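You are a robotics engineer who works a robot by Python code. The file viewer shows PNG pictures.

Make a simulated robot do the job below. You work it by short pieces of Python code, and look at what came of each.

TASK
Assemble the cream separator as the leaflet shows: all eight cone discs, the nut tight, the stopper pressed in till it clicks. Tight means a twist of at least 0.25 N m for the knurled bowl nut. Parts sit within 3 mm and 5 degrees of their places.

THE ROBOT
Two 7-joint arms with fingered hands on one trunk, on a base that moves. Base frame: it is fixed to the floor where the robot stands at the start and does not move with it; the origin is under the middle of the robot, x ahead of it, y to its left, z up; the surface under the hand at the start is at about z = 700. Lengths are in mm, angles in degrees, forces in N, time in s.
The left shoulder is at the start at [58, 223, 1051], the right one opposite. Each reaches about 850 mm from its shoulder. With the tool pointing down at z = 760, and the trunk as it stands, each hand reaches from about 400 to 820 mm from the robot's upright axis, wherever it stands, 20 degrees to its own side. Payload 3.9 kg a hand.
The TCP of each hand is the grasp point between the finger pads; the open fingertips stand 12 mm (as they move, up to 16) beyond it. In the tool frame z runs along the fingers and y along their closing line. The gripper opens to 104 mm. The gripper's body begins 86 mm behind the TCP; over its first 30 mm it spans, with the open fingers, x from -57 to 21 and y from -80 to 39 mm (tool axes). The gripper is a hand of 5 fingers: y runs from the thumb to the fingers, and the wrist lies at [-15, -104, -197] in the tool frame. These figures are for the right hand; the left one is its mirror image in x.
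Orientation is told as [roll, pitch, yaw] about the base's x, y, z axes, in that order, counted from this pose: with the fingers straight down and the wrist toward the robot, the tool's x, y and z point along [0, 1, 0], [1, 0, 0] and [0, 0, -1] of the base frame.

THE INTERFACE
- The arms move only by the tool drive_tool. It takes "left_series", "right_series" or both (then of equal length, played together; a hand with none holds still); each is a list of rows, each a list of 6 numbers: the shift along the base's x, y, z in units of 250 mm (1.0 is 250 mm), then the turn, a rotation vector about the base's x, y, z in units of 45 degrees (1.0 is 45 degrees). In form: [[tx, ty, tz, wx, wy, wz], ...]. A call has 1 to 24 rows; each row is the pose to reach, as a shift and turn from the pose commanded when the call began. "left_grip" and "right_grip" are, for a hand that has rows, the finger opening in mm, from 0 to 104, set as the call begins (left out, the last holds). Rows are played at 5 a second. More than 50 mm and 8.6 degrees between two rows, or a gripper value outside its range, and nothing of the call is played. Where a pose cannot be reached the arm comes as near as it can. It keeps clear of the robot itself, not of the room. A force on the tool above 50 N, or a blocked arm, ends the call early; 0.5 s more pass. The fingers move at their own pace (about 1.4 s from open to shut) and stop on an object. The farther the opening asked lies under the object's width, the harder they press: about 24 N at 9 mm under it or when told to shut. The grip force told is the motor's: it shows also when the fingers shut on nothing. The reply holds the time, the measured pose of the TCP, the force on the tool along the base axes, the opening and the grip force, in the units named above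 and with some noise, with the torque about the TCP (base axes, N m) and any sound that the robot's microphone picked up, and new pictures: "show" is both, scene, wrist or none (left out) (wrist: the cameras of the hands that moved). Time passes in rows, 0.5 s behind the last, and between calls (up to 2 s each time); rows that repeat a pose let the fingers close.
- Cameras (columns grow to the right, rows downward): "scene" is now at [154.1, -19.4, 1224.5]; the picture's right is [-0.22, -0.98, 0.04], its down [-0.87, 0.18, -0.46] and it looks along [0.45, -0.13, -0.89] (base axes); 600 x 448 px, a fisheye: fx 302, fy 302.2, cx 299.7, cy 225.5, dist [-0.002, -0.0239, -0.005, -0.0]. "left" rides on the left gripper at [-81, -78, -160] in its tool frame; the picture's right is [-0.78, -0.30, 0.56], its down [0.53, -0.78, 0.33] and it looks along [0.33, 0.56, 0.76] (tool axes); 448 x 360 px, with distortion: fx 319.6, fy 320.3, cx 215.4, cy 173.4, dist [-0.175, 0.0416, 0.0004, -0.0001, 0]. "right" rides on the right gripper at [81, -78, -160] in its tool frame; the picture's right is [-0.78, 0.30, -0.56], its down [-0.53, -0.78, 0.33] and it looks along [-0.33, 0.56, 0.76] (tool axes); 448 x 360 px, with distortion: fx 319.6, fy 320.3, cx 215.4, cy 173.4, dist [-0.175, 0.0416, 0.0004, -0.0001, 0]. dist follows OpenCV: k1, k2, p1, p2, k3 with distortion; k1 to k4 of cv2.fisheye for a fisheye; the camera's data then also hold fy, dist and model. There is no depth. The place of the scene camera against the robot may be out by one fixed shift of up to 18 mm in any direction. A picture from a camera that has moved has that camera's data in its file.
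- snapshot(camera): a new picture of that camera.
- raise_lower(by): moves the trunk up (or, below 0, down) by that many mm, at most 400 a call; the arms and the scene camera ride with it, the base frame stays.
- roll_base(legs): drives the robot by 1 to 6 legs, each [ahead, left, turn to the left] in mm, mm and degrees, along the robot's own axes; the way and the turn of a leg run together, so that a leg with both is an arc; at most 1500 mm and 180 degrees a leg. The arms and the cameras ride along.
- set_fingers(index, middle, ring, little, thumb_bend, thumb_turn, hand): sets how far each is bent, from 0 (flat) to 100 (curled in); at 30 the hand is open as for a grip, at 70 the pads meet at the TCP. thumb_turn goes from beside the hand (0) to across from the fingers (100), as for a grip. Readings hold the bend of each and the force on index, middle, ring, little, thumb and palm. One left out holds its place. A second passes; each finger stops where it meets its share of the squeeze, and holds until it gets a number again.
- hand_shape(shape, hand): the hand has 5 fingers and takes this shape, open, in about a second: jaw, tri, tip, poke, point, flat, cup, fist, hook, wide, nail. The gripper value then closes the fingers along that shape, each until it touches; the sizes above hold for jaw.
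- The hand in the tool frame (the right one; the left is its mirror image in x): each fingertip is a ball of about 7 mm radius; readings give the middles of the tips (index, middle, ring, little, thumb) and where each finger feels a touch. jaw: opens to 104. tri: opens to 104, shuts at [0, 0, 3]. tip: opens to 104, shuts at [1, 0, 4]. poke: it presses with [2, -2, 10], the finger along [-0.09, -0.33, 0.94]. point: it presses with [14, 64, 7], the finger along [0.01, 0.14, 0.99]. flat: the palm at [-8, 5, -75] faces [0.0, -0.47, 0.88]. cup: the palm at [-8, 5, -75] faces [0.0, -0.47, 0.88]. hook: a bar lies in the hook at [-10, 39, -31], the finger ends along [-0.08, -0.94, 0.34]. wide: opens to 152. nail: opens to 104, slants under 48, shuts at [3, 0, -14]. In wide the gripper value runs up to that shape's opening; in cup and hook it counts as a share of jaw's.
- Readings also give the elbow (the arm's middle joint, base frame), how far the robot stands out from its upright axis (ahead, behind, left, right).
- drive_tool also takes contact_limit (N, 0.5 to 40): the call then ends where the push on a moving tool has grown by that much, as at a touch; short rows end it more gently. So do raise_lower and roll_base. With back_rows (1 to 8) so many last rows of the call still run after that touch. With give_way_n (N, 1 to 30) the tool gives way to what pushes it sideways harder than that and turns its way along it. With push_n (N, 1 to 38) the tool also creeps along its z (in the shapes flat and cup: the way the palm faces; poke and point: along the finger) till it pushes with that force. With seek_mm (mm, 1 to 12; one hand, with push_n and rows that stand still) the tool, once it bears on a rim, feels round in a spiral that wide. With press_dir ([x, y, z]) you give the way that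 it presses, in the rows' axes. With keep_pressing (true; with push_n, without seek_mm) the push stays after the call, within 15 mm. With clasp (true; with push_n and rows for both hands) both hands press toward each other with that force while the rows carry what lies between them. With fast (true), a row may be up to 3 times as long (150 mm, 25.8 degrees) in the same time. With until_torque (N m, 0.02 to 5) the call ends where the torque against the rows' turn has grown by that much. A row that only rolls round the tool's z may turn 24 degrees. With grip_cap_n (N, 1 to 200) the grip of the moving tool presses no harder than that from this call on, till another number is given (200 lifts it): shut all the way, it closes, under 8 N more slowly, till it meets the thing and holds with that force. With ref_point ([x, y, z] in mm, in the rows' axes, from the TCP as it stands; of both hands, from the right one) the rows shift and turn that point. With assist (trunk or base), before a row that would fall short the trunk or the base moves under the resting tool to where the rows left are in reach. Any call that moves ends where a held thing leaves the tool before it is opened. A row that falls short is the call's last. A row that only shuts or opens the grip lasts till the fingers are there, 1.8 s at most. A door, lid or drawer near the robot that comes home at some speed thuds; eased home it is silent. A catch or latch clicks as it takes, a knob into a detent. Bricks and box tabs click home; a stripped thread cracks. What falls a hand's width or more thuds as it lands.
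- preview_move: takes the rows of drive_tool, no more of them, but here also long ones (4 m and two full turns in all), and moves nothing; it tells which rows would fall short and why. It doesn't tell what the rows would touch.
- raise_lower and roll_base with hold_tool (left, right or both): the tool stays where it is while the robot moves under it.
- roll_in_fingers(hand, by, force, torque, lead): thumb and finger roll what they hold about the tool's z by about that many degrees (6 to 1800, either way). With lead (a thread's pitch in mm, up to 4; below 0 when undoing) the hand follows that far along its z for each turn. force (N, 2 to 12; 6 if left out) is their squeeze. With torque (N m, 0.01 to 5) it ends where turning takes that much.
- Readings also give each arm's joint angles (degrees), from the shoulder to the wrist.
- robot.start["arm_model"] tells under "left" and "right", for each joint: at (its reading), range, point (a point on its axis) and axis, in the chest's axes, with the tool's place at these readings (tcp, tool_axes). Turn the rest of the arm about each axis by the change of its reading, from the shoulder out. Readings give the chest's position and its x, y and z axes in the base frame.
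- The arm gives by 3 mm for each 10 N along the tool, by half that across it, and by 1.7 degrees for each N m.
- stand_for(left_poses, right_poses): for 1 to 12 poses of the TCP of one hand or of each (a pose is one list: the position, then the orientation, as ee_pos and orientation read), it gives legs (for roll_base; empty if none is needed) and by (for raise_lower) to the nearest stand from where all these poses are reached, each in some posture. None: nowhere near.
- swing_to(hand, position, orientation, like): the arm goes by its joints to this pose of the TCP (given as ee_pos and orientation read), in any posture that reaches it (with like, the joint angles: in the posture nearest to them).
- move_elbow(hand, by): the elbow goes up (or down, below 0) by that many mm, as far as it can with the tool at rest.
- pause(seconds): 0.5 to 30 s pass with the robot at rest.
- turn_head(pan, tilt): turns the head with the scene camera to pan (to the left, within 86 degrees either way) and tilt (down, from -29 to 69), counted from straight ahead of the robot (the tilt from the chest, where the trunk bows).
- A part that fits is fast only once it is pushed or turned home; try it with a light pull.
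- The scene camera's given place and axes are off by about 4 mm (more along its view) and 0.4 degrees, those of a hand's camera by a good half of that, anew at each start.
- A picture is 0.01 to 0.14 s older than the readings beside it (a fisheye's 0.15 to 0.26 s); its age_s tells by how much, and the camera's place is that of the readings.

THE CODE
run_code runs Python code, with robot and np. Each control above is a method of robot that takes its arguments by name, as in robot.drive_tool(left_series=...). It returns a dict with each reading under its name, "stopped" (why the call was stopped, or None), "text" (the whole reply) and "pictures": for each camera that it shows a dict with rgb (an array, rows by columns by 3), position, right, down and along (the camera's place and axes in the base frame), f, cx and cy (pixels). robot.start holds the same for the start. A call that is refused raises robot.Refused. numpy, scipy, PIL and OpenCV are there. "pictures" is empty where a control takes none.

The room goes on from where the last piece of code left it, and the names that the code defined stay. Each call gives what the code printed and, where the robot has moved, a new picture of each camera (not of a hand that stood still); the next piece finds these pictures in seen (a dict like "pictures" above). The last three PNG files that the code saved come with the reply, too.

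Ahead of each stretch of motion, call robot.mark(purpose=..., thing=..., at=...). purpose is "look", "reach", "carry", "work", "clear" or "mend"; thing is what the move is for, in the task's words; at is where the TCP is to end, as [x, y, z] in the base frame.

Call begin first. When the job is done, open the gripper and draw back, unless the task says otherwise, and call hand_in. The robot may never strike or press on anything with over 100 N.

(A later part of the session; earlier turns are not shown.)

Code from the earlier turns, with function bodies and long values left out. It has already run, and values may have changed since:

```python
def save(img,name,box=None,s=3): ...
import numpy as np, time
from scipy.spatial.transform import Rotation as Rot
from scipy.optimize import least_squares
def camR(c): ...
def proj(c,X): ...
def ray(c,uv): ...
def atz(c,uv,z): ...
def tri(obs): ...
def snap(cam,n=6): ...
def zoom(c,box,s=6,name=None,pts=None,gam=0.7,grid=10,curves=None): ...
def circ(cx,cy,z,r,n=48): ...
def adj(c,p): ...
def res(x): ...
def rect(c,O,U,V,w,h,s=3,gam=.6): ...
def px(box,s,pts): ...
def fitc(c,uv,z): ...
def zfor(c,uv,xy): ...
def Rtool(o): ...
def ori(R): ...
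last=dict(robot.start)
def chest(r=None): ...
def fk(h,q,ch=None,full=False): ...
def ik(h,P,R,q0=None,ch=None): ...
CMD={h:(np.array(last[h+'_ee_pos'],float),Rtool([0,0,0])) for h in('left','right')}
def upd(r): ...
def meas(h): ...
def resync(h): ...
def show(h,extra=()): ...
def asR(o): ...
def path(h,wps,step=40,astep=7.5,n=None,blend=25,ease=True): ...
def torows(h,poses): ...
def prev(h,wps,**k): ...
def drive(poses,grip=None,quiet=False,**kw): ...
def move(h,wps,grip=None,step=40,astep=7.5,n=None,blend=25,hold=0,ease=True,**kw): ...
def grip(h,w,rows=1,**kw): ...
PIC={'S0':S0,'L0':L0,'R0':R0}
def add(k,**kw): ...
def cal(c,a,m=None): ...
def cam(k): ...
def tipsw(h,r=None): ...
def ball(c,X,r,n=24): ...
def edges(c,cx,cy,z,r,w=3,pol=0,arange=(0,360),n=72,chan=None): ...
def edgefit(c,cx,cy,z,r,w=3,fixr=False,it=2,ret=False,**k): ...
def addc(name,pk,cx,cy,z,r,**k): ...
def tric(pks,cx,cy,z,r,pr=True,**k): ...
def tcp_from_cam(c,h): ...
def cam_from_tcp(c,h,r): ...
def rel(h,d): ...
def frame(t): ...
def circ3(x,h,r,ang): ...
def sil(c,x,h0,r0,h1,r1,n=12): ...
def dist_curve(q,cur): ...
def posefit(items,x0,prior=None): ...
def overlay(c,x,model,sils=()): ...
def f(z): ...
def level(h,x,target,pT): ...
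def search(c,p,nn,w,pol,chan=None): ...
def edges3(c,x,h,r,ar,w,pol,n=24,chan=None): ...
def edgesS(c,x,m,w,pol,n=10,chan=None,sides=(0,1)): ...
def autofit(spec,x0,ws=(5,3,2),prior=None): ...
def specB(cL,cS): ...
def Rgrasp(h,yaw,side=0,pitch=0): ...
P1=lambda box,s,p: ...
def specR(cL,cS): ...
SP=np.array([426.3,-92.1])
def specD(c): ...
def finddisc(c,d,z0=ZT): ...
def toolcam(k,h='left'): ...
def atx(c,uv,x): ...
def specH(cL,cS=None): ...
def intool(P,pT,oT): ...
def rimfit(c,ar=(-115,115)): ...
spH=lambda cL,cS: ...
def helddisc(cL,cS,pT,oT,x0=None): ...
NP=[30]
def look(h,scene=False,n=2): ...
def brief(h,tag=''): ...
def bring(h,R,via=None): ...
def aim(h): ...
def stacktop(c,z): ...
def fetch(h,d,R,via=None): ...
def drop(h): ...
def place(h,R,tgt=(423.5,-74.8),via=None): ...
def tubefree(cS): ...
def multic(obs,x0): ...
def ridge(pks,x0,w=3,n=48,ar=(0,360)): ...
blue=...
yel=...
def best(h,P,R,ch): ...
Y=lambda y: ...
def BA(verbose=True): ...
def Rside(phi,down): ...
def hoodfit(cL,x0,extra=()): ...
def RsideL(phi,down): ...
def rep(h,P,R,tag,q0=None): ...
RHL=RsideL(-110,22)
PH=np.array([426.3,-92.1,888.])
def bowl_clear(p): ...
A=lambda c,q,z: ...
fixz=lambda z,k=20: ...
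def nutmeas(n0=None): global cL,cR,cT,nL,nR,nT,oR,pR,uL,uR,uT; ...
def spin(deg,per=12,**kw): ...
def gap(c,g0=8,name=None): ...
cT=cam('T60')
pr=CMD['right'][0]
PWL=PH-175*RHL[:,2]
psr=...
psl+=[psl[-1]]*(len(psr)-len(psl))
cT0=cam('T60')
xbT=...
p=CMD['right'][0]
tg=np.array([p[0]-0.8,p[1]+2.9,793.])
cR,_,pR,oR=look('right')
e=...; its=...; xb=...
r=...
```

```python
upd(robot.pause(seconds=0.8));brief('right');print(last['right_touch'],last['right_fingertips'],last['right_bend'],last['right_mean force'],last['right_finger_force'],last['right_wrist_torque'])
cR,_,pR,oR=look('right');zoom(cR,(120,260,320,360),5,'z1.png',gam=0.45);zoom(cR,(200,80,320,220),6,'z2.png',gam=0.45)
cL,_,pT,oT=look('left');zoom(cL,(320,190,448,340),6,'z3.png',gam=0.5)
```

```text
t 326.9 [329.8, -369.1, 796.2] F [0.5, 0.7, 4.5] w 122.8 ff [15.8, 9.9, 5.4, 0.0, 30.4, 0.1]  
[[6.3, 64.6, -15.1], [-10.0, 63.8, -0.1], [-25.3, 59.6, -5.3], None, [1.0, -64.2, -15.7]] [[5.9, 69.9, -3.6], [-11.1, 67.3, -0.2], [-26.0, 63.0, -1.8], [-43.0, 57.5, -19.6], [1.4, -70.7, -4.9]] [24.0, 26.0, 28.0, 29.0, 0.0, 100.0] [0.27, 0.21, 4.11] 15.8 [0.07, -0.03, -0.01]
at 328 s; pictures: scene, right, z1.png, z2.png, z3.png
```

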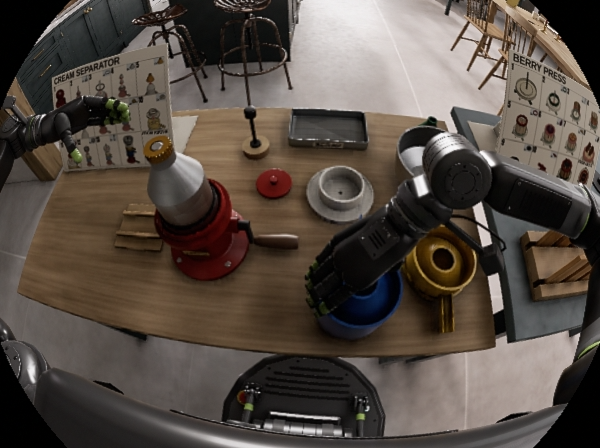

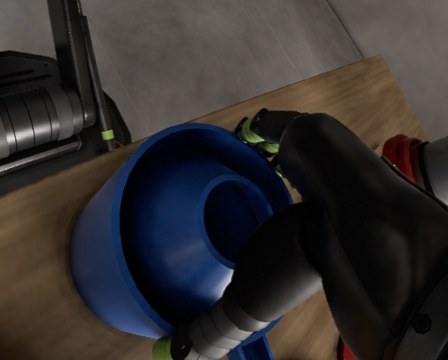

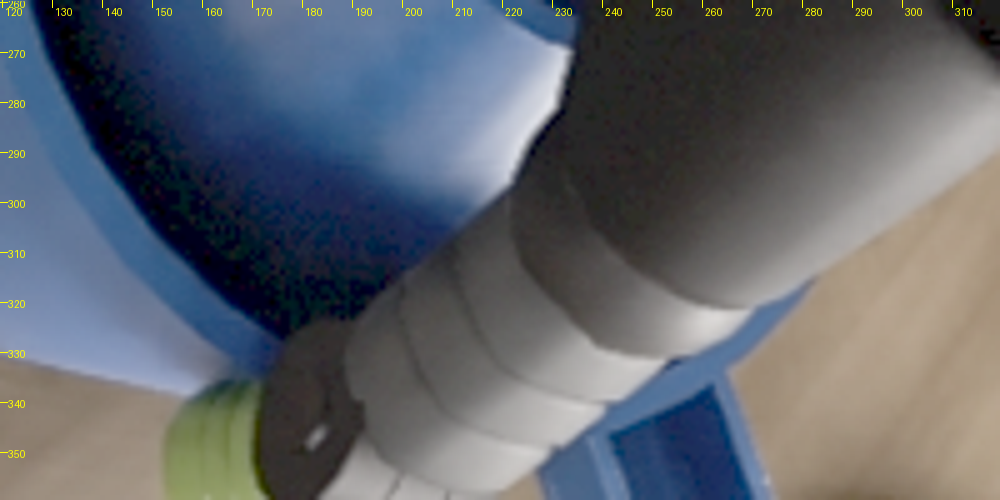

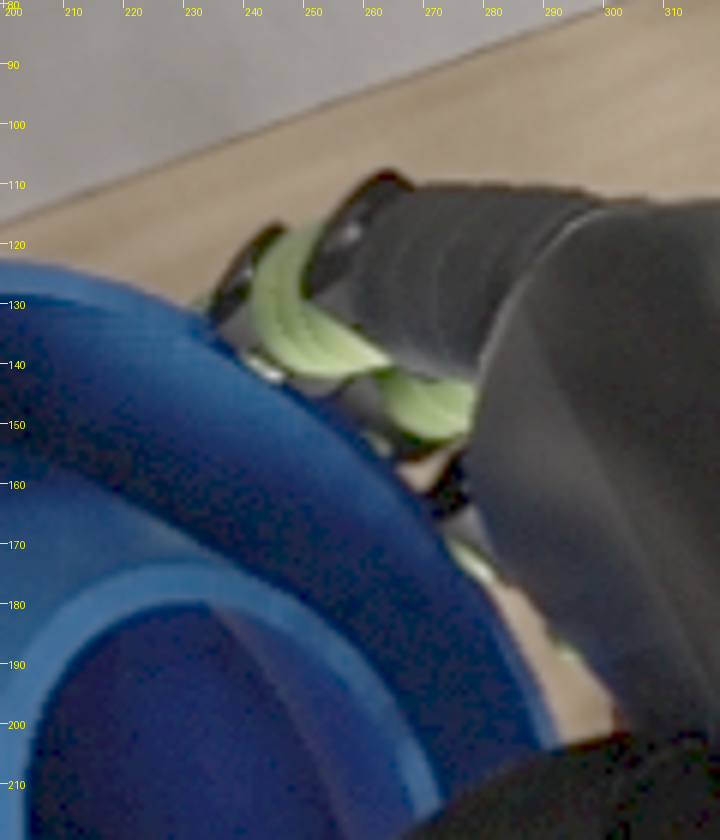

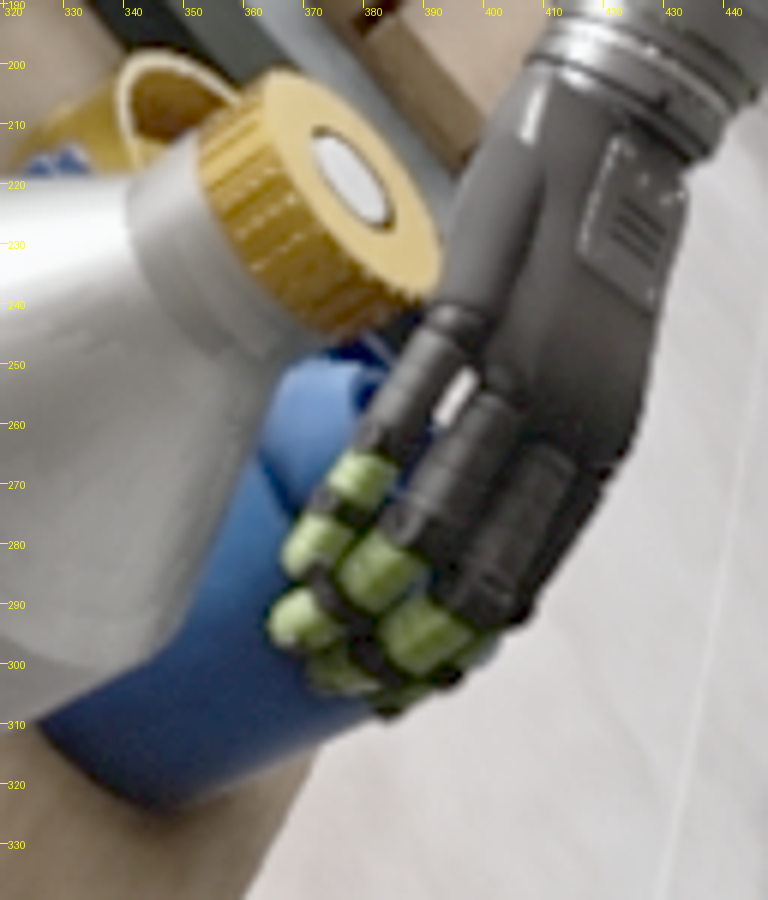

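```python
robot.mark(purpose='carry',thing='blue spout',at=[426,-90,918])
MB=[(112,65),(112,61),(127,22.7),(0,65)]
def bluefit(c,x0,pz=2):
    return autofit([(c,('c',112,65),(-80,70),0),(c,('c',112,61),(-120,70),0),(c,('c',127,22.7),(-150,30),0),(c,('c',0,65),(-45,45),0),(c,('s',5,65,110,65),None,0)],x0,ws=(5,3,2),prior=lambda x:[(x[2]-x0[2])*pz*.1,x[3]*.1,x[4]*.1])
xb0,e,its=bluefit(cR,np.r_[330.2,-367.7,699,0,0]);print('on table',xb0,e,xb0[:3]-pR)
p=CMD['right'][0]
r=move('right',[(p+[0,0,30],None)],n=3,quiet=True);brief('right','lift')
cR,_,pR,oR=look('right');xb,e,its=bluefit(cR,np.r_[pR+[0,0.5,-97],0,0]);print(xb,e,xb[:3]-pR,last['right_touch'])
zoom(cR,(50,100,320,360),4,'z1.png',gam=0.5,curves=overlay(cR,xb,MB),pts=np.vstack([q for c_,m,q in its]))
if np.hypot(*xb[3:5])<5 and abs(xb[2]-pR[2]+97)<6 and not r['stopped']:
    wr=[([336,-355,900],Y(121)),([352,-310,1000],Y(100)),([388,-210,1088],Y(66)),([426.5,-90,1090],Y(43.2))]
    pv=prev('right',wr,step=32,blend=40)
    if 'every row is in reach' in pv['text']:
        r=move('right',wr,step=32,blend=40,quiet=True);brief('right','over')
```

```text
on table [ 330.9 -368.1  698.5   -0.2   -0.1] 0.5586921043934922 [  0.7   0.6 -97.1]
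lift t 330.9 [331.0, -369.2, 823.1] F [-0.2, -0.5, -2.4] w 122.4 ff [16.0, 9.2, 5.3, 0.0, 29.7, 0.0]  
[ 332.2 -368.7  725.9    0.     0.2] 0.49598538251950214 [  0.1   0.1 -97.9] [[5.8, 63.6, -13.3], [-9.5, 62.8, 1.5], [-24.8, 59.2, -4.8], None, [0.7, -63.7, -14.8]]
every row is in reach
right fingertips at the last pose, as now bent (base frame): [[475.0, -40.0, 1095.0], [483.0, -54.0, 1090.0], [492.0, -69.0, 1093.0], [499.0, -84.0, 1111.0], [374.0, -139.0, 1096.0]]
over t 336.8 [427.9, -92.3, 1089.8] F [0.1, 0.8, -1.7] w 122.3 ff [15.8, 9.3, 5.4, 0.0, 29.3, 0.0]
at 337 s; pictures: scene, right, z1.png
```

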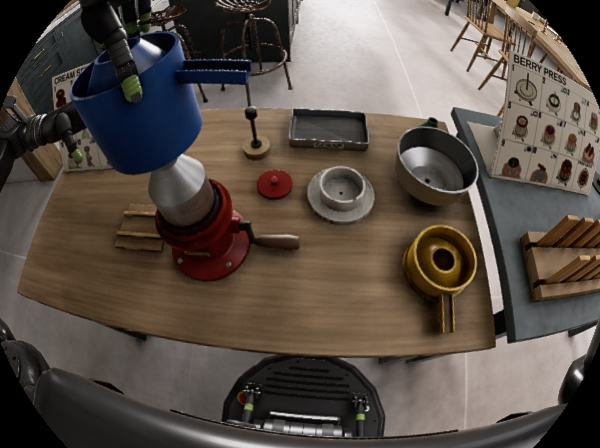

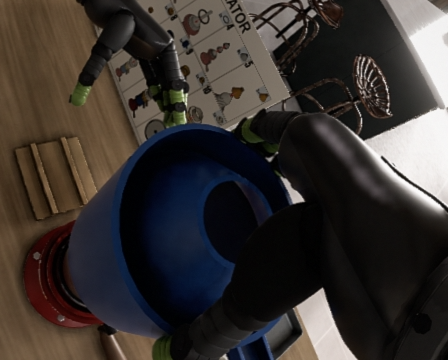

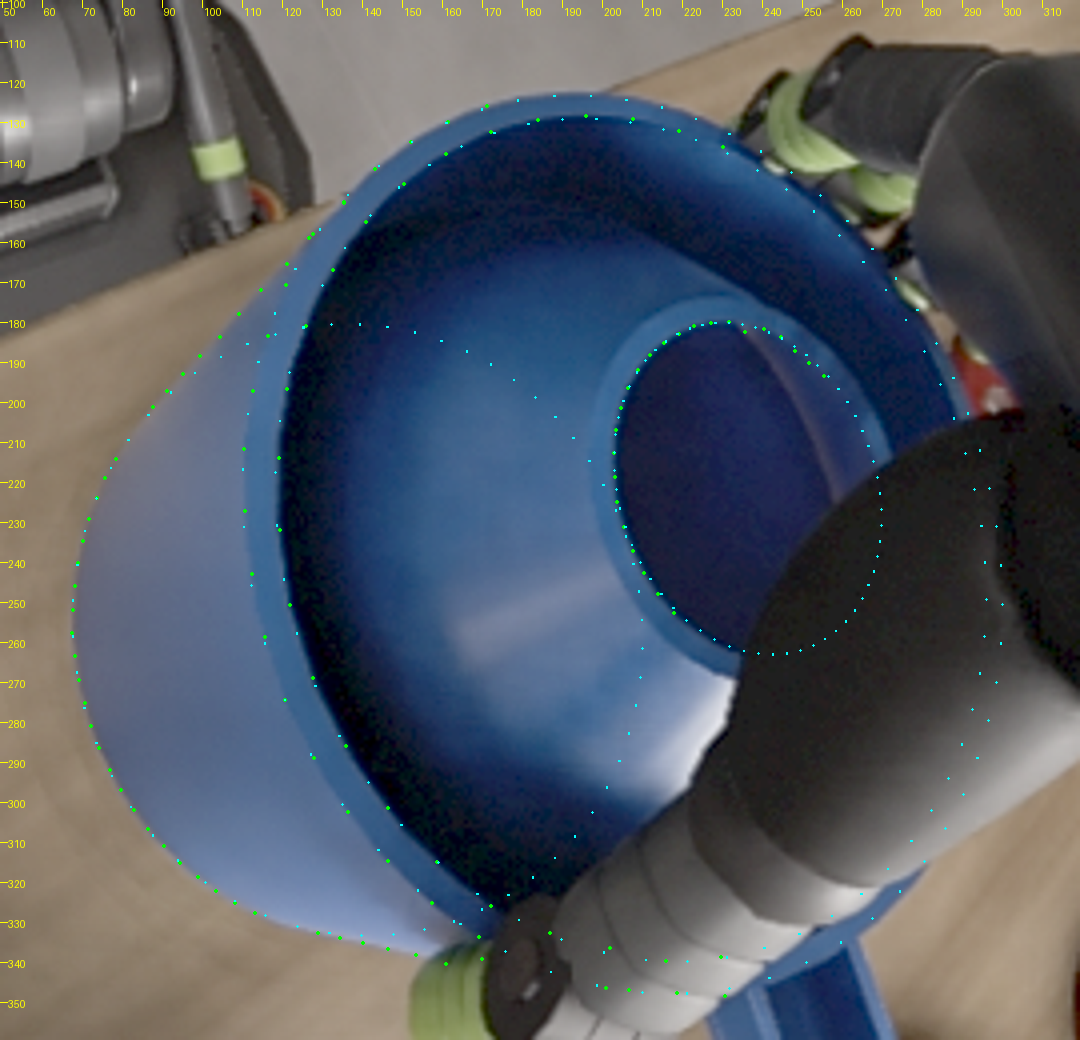

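```python
def bluemeas(save=True):
    global cR,cL,cT,pR,oR,xb,xbL,xbT
    cR,_,pR,oR=look('right');cL,_,pT,oT=look('left');k='T%d'%NP[0];PIC[k]=snap('scene',3);cT=cam(k)
    xb,e,its=bluefit(cR,np.r_[pR+[0,0,-98],0,0]);print('R blue',xb,round(e,2),xb[:3]-pR,oR,'CMD',CMD['right'][0],last['right_ee_pos'])
    for nm,c,ar in(('R',cR,(-60,60)),('L',cL,(10,100)),('T',cT,(-90,90))):
        try: print(nm,'rim',rimfit(c,ar))
        except Exception as ex: print(nm,ex)
    for nm,c in(('L',cL),('T',cT)):
        try:
            x,e,its=autofit([(c,('c',0,65),(-75,75),0,(-1,0,1)),(c,('s',3,65,100,65),None,0,(-1,0,1))],xb,ws=(6,3,2),prior=lambda x:[(x[2]-xb[2])*5,x[3]*3,x[4]*3]);print(nm,'blue',x,round(e,2))
        except Exception as ex: print(nm,ex)
    HR=[(7,55.4),(7,59.3)];xh=np.r_[SP,829,0,0]
    if save:
        zoom(cR,(10,110,300,360),4,'z1.png',gam=0.5,curves=overlay(cR,xb,MB)+overlay(cR,xh,HR))
        zoom(cL,(200,100,448,360),4,'z2.png',gam=0.6,curves=overlay(cL,xb,MB)+overlay(cL,xh,HR))
        zoom(cT,(60,20,320,290),4,'z3.png',gam=0.6,curves=overlay(cT,xb,MB)+overlay(cT,xh,HR))
bluemeas()
```

```text
R blue [427.6 -90.9 992.2   0.5   0.2] 0.55 [ -0.4  -0.6 -98. ] [-0.1 -0.1 42.6] CMD [ 426.5  -90.  1090. ] [427.9, -92.3, 1089.8]
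R rim (array([427., -89.]), np.float64(0.22677945138792974))
L rim (array([426.8, -87.9]), np.float64(0.2039721190649537))
T rim (array([424.1, -91.7]), np.float64(0.30684609949493513))
L blue [428.1 -90.  992.2  -0.   -0. ] 0.0
T blue [427.6 -90.9 992.2  -0.    0. ] 0.0
at 340 s; pictures: z1.png, z2.png, z3.png
```

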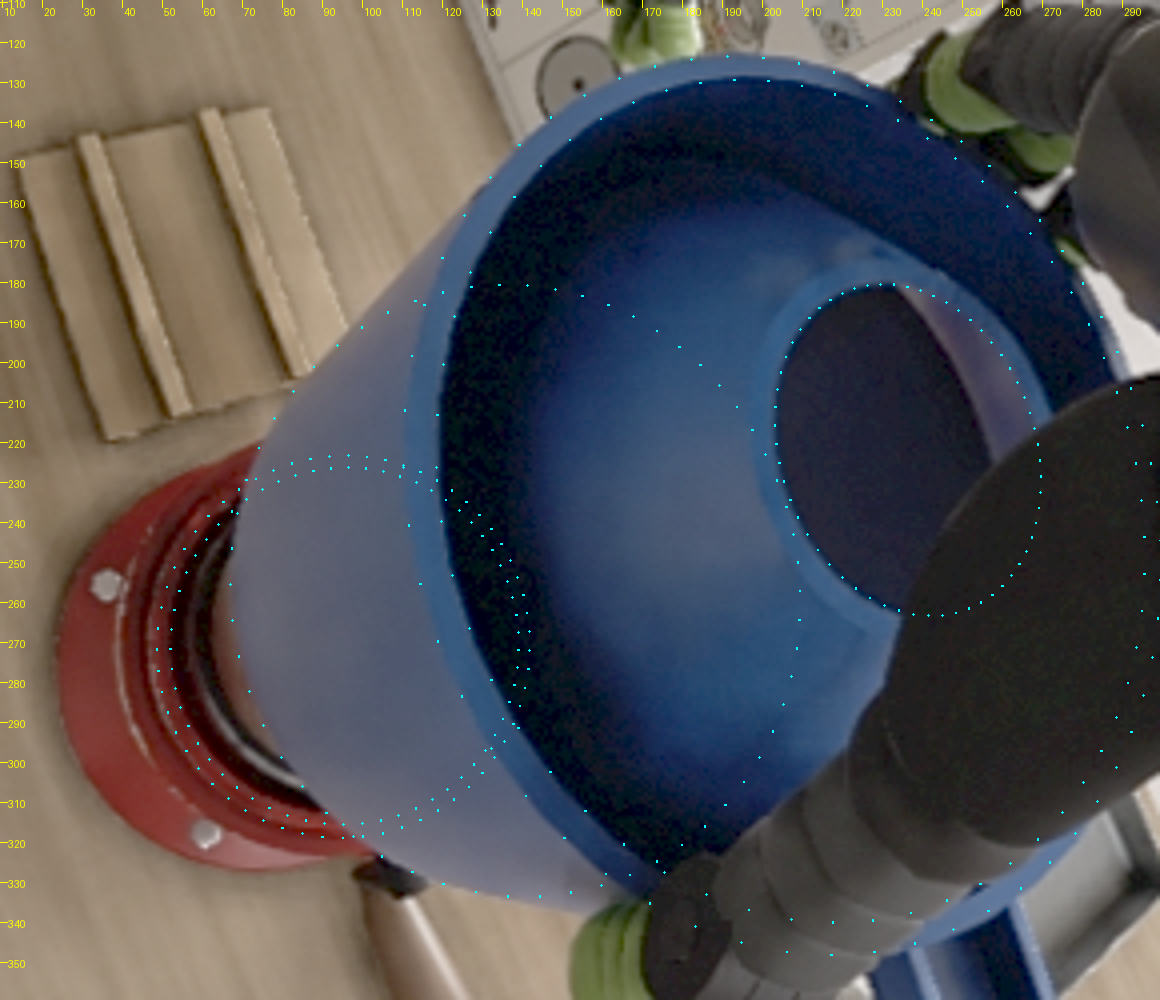

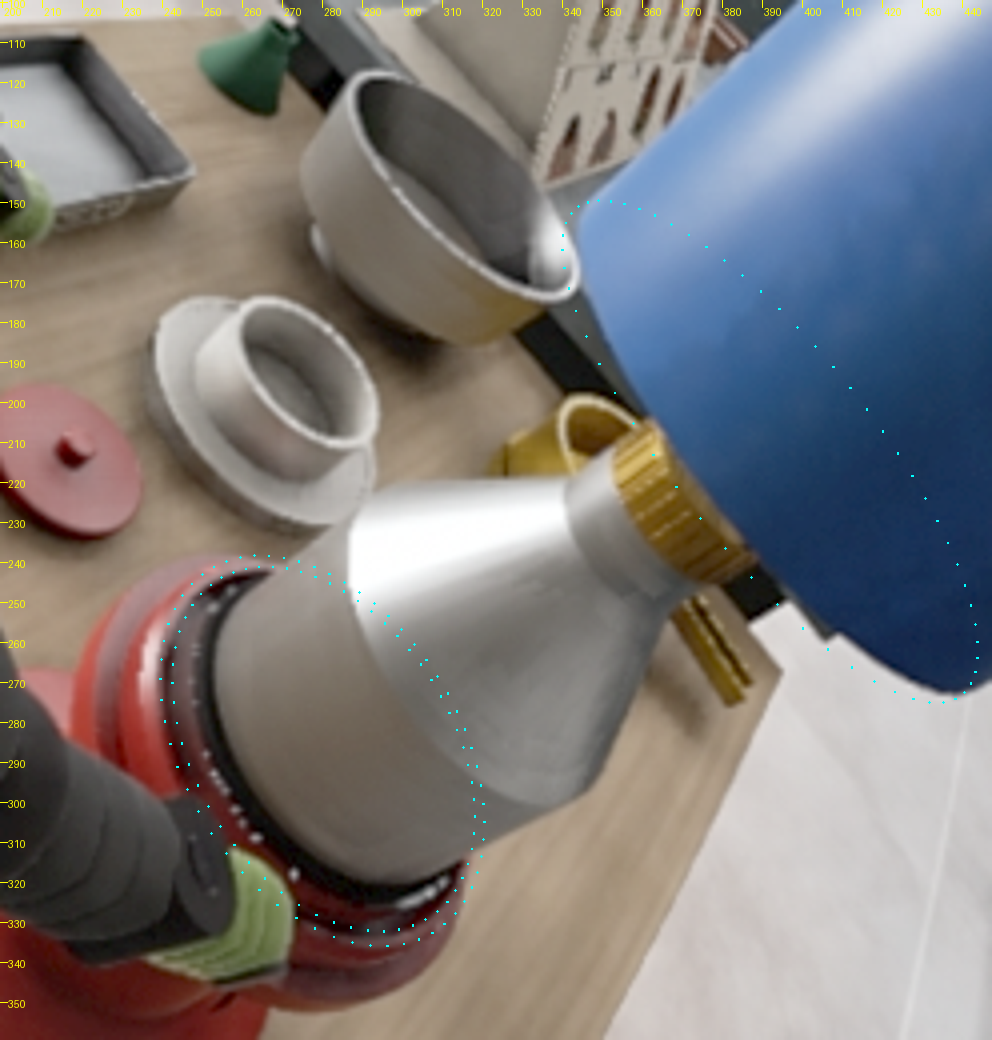

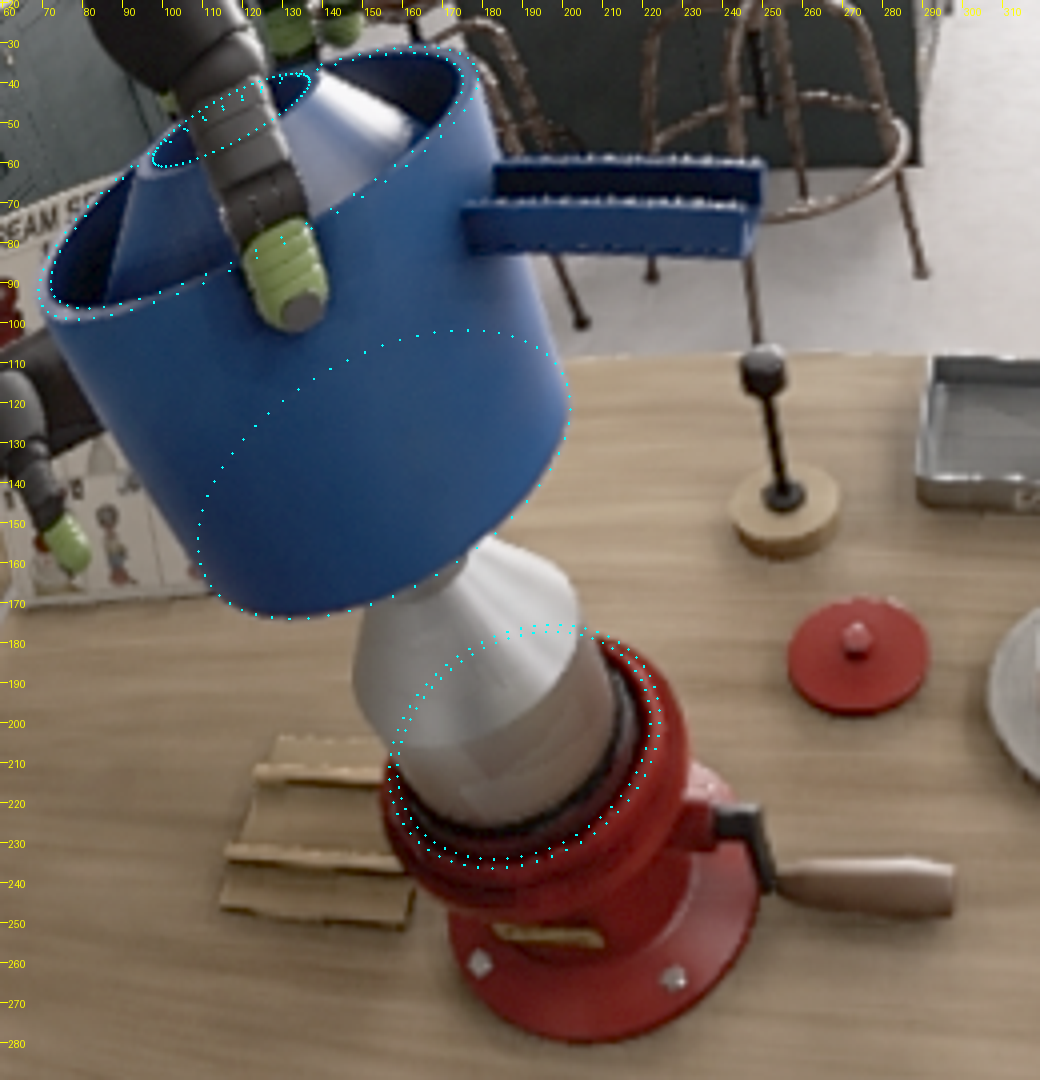

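```python
p=CMD['right'][0]
r=move('right',[([426.3,-89.8,990],None)],n=4,quiet=True);brief('right')
r=move('right',[([426.3,-89.8,952],None)],n=3,ease=False,contact_limit=3,quiet=True);brief('right')
bluemeas()
```

```text
t 343.1 [427.1, -91.1, 989.9] F [0.3, 0.0, -2.1] w 122.3 ff [15.8, 9.3, 5.1, 0.0, 29.6, 0.1]  
 t 345.2 [426.4, -90.4, 952.3] F [0.1, -0.3, -1.7] w 122.3 ff [15.8, 9.3, 5.0, 0.0, 29.5, 0.0]  
R blue [426.2 -91.6 854.5   0.4   0.4] 0.5 [ -0.3  -0.9 -98. ] [-0.1  0.  42.6] CMD [426.3 -89.8 952. ] [426.4, -90.4, 952.3]
R rim (array([426.3, -92.1]), np.float64(0.0))
L rim (array([419.7, -95.6]), np.float64(0.7592584644885435))
T rim (array([423.4, -91.1]), np.float64(0.615011645726176))
L blue [427.3 -85.5 854.5   0.    0. ] 0.87
T blue [424.9 -99.1 854.5   0.   -0. ] 0.53
at 346 s; pictures: scene, right, z1.png, z2.png, z3.png
```

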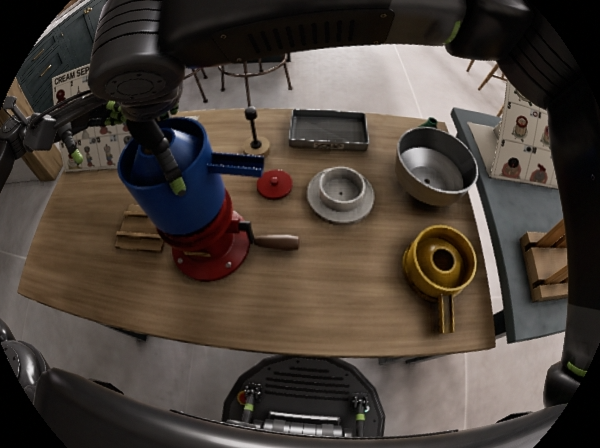

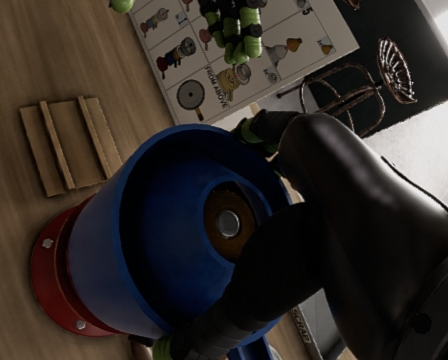

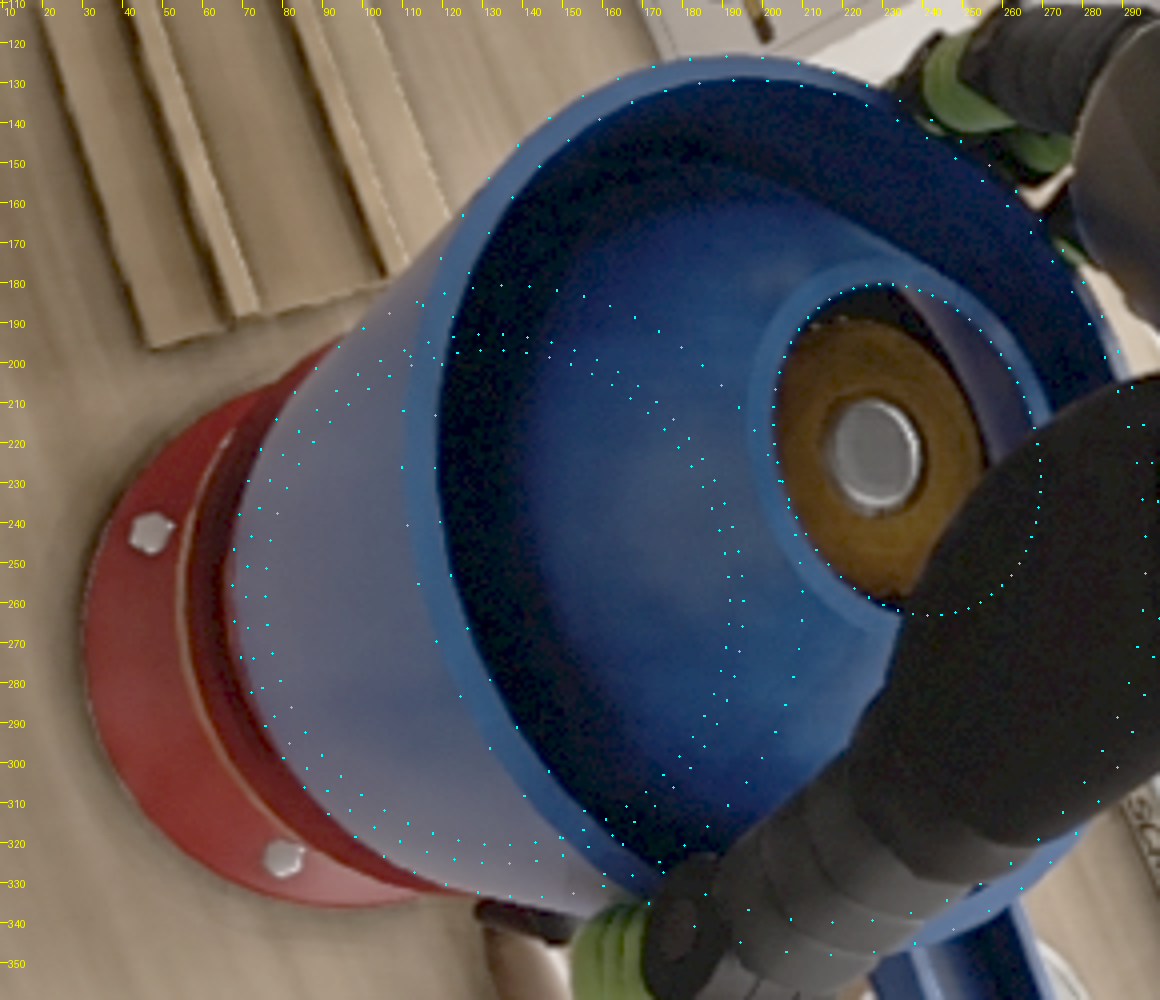

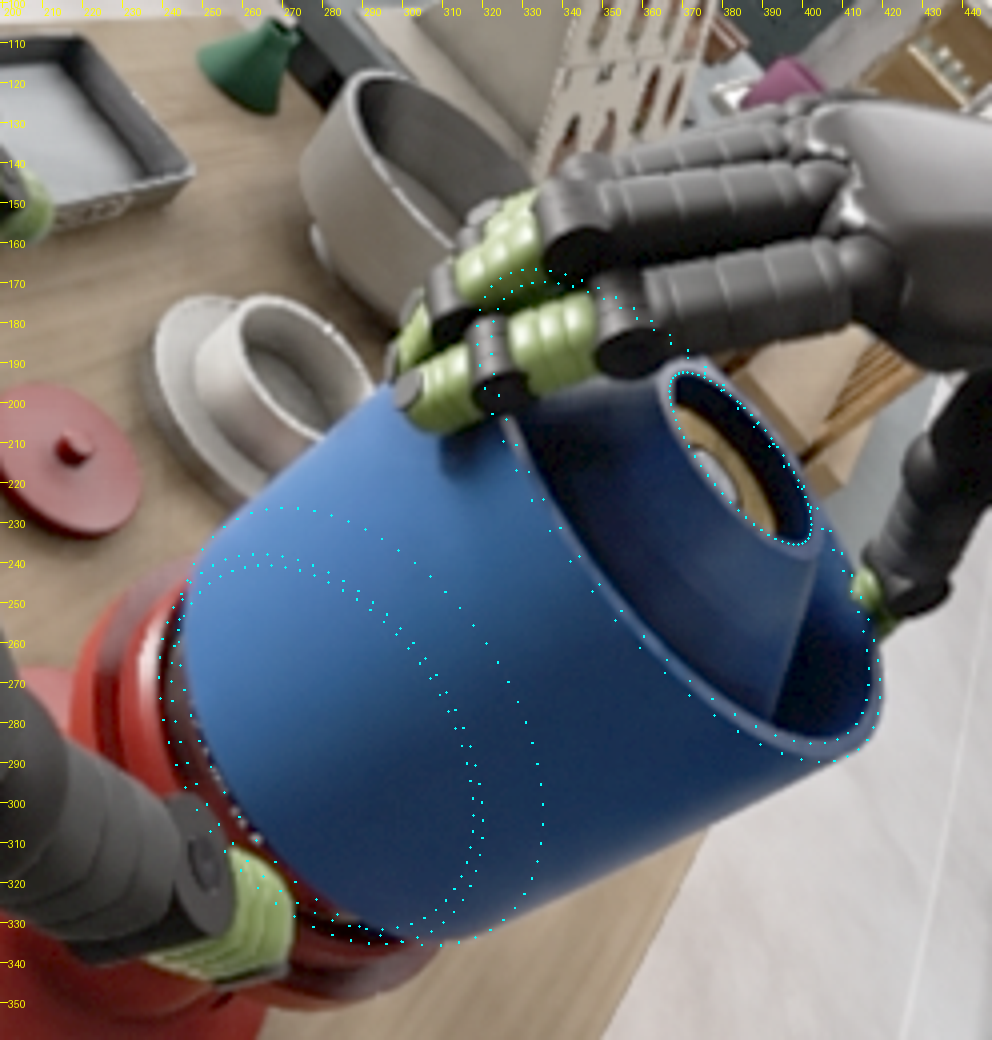

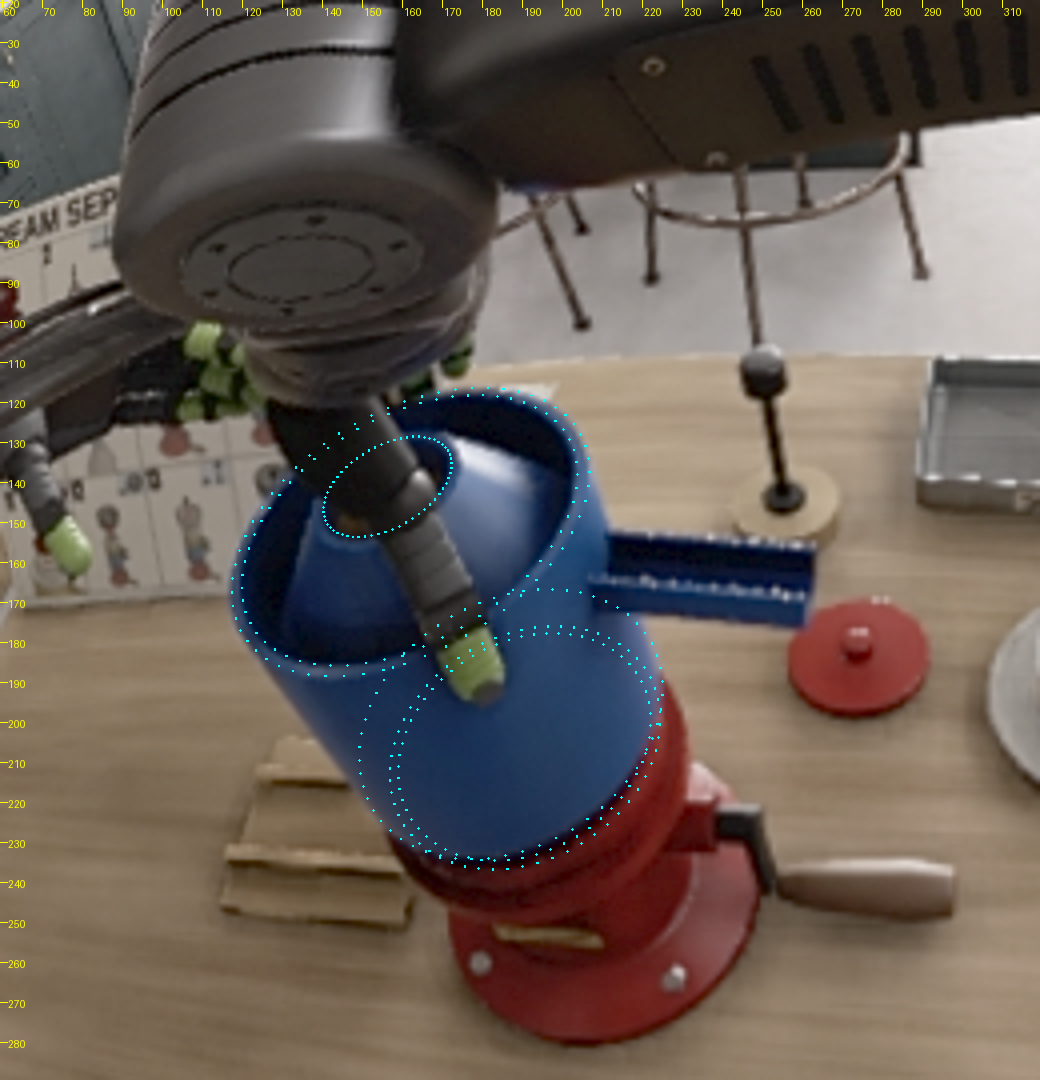

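```python
x,e,its=autofit([(cR,('c',0,9.2),(-180,180),0)],np.r_[426.5,-90.5,973.3,0,0],ws=(4,2),prior=fixz(973.3));print('nut',x,e,'spout top',xb[:3]+127*frame(xb[3:5])[2])
zoom(cT,(195,135,275,190),12,'z1.png',gam=0.5)
zoom(cT0,(345,205,385,255),16,'z2.png',gam=0.5)
zoom(cR,(200,310,300,360),10,'z3.png',gam=0.45)
xbT2,e,its=autofit([(cT,('c',112,65),(100,170),0),(cT,('c',112,61),(-100,-20),0),(cT,('c',112,61),(20,170),0),(cT,('c',0,65),(-70,70),0)],xb,ws=(3,2),prior=fixz(xb[2],2));print(xbT2,e)
```

```text
nut [425.8 -91.6 973.3   0.   -0. ] 1.0471233214150342 spout top [427.1 -90.8 981.5]
[426.5 -90.3 854.5   0.    0. ] 0.45279172773963633
at 346 s; pictures: z1.png, z2.png, z3.png
```

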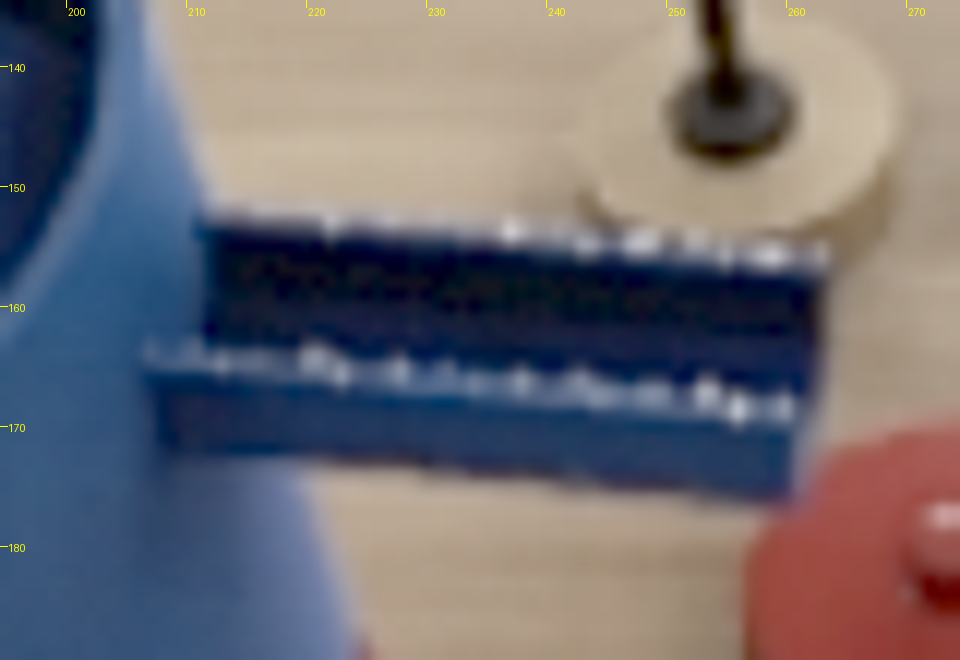

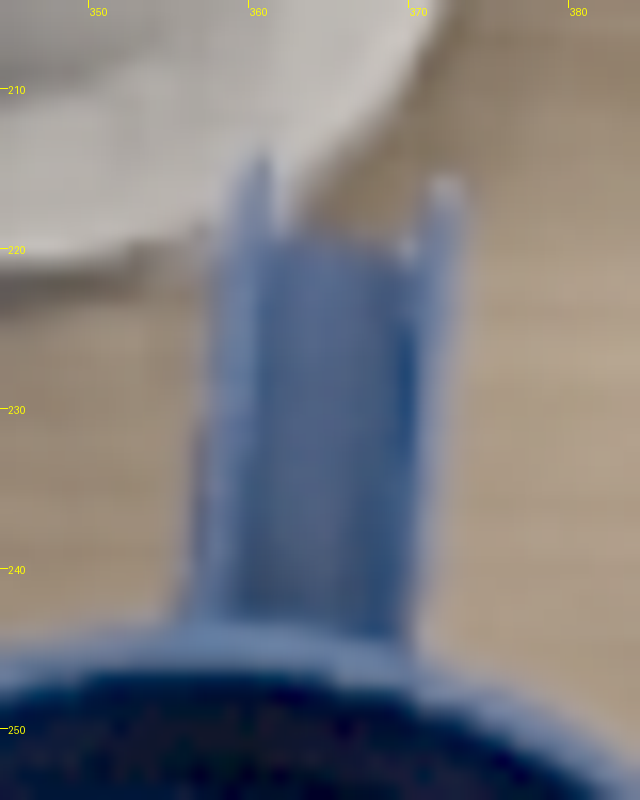

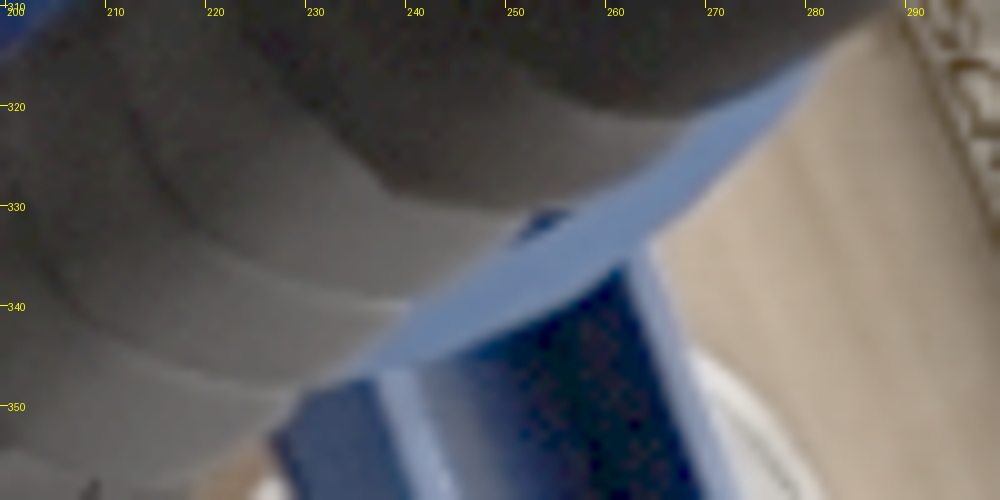

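```python
def nozpts(x,az,w,r1,h1,h0):
    e=np.array([np.cos(np.radians(az)),np.sin(np.radians(az)),0]);n=np.array([-e[1],e[0],0]);o=np.array(x[:3]);r0=np.sqrt(65**2-w*w)
    return [np.array([o+r0*e+s*w*n+[0,0,h0],o+r1*e+s*w*n+[0,0,h1]]) for s in(1,-1)]
def dl(q,l):
    t=l[1]-l[0];return np.cross(t/np.linalg.norm(t),np.array(q)-l[0])
def f(v):
    a0,a1,w,r1,h1,h0=v;r=[]
    L,R=nozpts(xbT,a0,w,r1,h1,h0);r+=list(proj(cT0,L)[1]-(360.7,214.2))+list(proj(cT0,R)[1]-(372.5,215.8))+[dl((369.7,243),proj(cT0,R))]
    L,R=nozpts(xbT2,a1,w,r1,h1,h0);r+=list(proj(cT,L)[1]-(263.3,155.8))+list(proj(cT,R)[1]-(260.5,168.7))+list(proj(cT,R)[0]-(207,163.8))+[dl((212,152.6),proj(cT,L))]
    return np.array(r)
s=least_squares(f,[-6,-87,10,135,85,95]);print(s.x,s.fun)
a0,a1,w,r1,h1,h0=s.x
def f2(v):
    L,R=nozpts(xb,v[0],w,r1,h1,h0);L=proj(cR,np.linspace(*L,8))[[0,2]];R=proj(cR,np.linspace(*R,8))[[0,2]]
    return [dl((263.5,335),L),dl((271.5,358),L),dl((239,347),R),dl((243,359),R)]
s2=least_squares(f2,[-87.]);print(s2.x,s2.fun)
```

```text
[ -5.9 -87.6  10.2 135.   85.9  92.1] [ 0.  -0.  -0.2  0.5 -0.1 -0.1  0.2  0.4 -0.6 -1.1  0.4 -0. ]
[-86.7] [-0.7  0.2 -0.2  0.6]
at 346 s; pictures: none, as the robot has not moved
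```

```python
r=move('right',[([425.9,-90.0,942],None),([425.9,-90.0,912],None)],n=8,ease=False,contact_limit=5,quiet=True);brief('right');print(last['right_wrist_torque'],last['right_touch'])
bluemeas()
x,e,its=autofit([(cR,('c',0,9.2),(-180,180),0)],np.r_[426.5,-90.5,973.3,0,0],ws=(4,2),prior=fixz(973.3));print('nut',x,e)
```

```text
t 350.6 [427.2, -90.6, 917.0] F [0.5, -0.6, -0.9] w 122.2 ff [16.3, 9.4, 5.5, 0.0, 29.3, 0.0] stopped in row 8 (right hand): the force on the tool changed by as much as was asked; the commanded pose now lies on the row's line, as far along as the tool got 
[0.07, -0.12, -0.01] [[5.2, 64.0, -14.4], [-9.9, 63.0, 0.9], [-24.9, 58.9, -5.1], None, [1.1, -63.6, -15.1]]
R blue [427.4 -91.  818.1  -0.1   0.1] 0.56 [  0.6  -0.5 -97.6] [-0.1 -0.2 42.5] CMD [427.2 -90.6 917. ] [427.2, -90.6, 917.0]
R rim (array([426.3, -92.1]), np.float64(0.0))
L rim (array([434.2, -90.7]), np.float64(0.5643775972272788))
T rim (array([423.4, -89.6]), np.float64(6.5540423895444674e-09))
L blue [431.9 -85.5 818.1   0.    0. ] 0.96
T blue [411.6 -97.7 818.1  -0.    0. ] 0.66
nut [427.  -92.7 973.3   0.    0. ] 0.6419588550049251
at 351 s; pictures: scene, right, z1.png, z2.png, z3.png
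```

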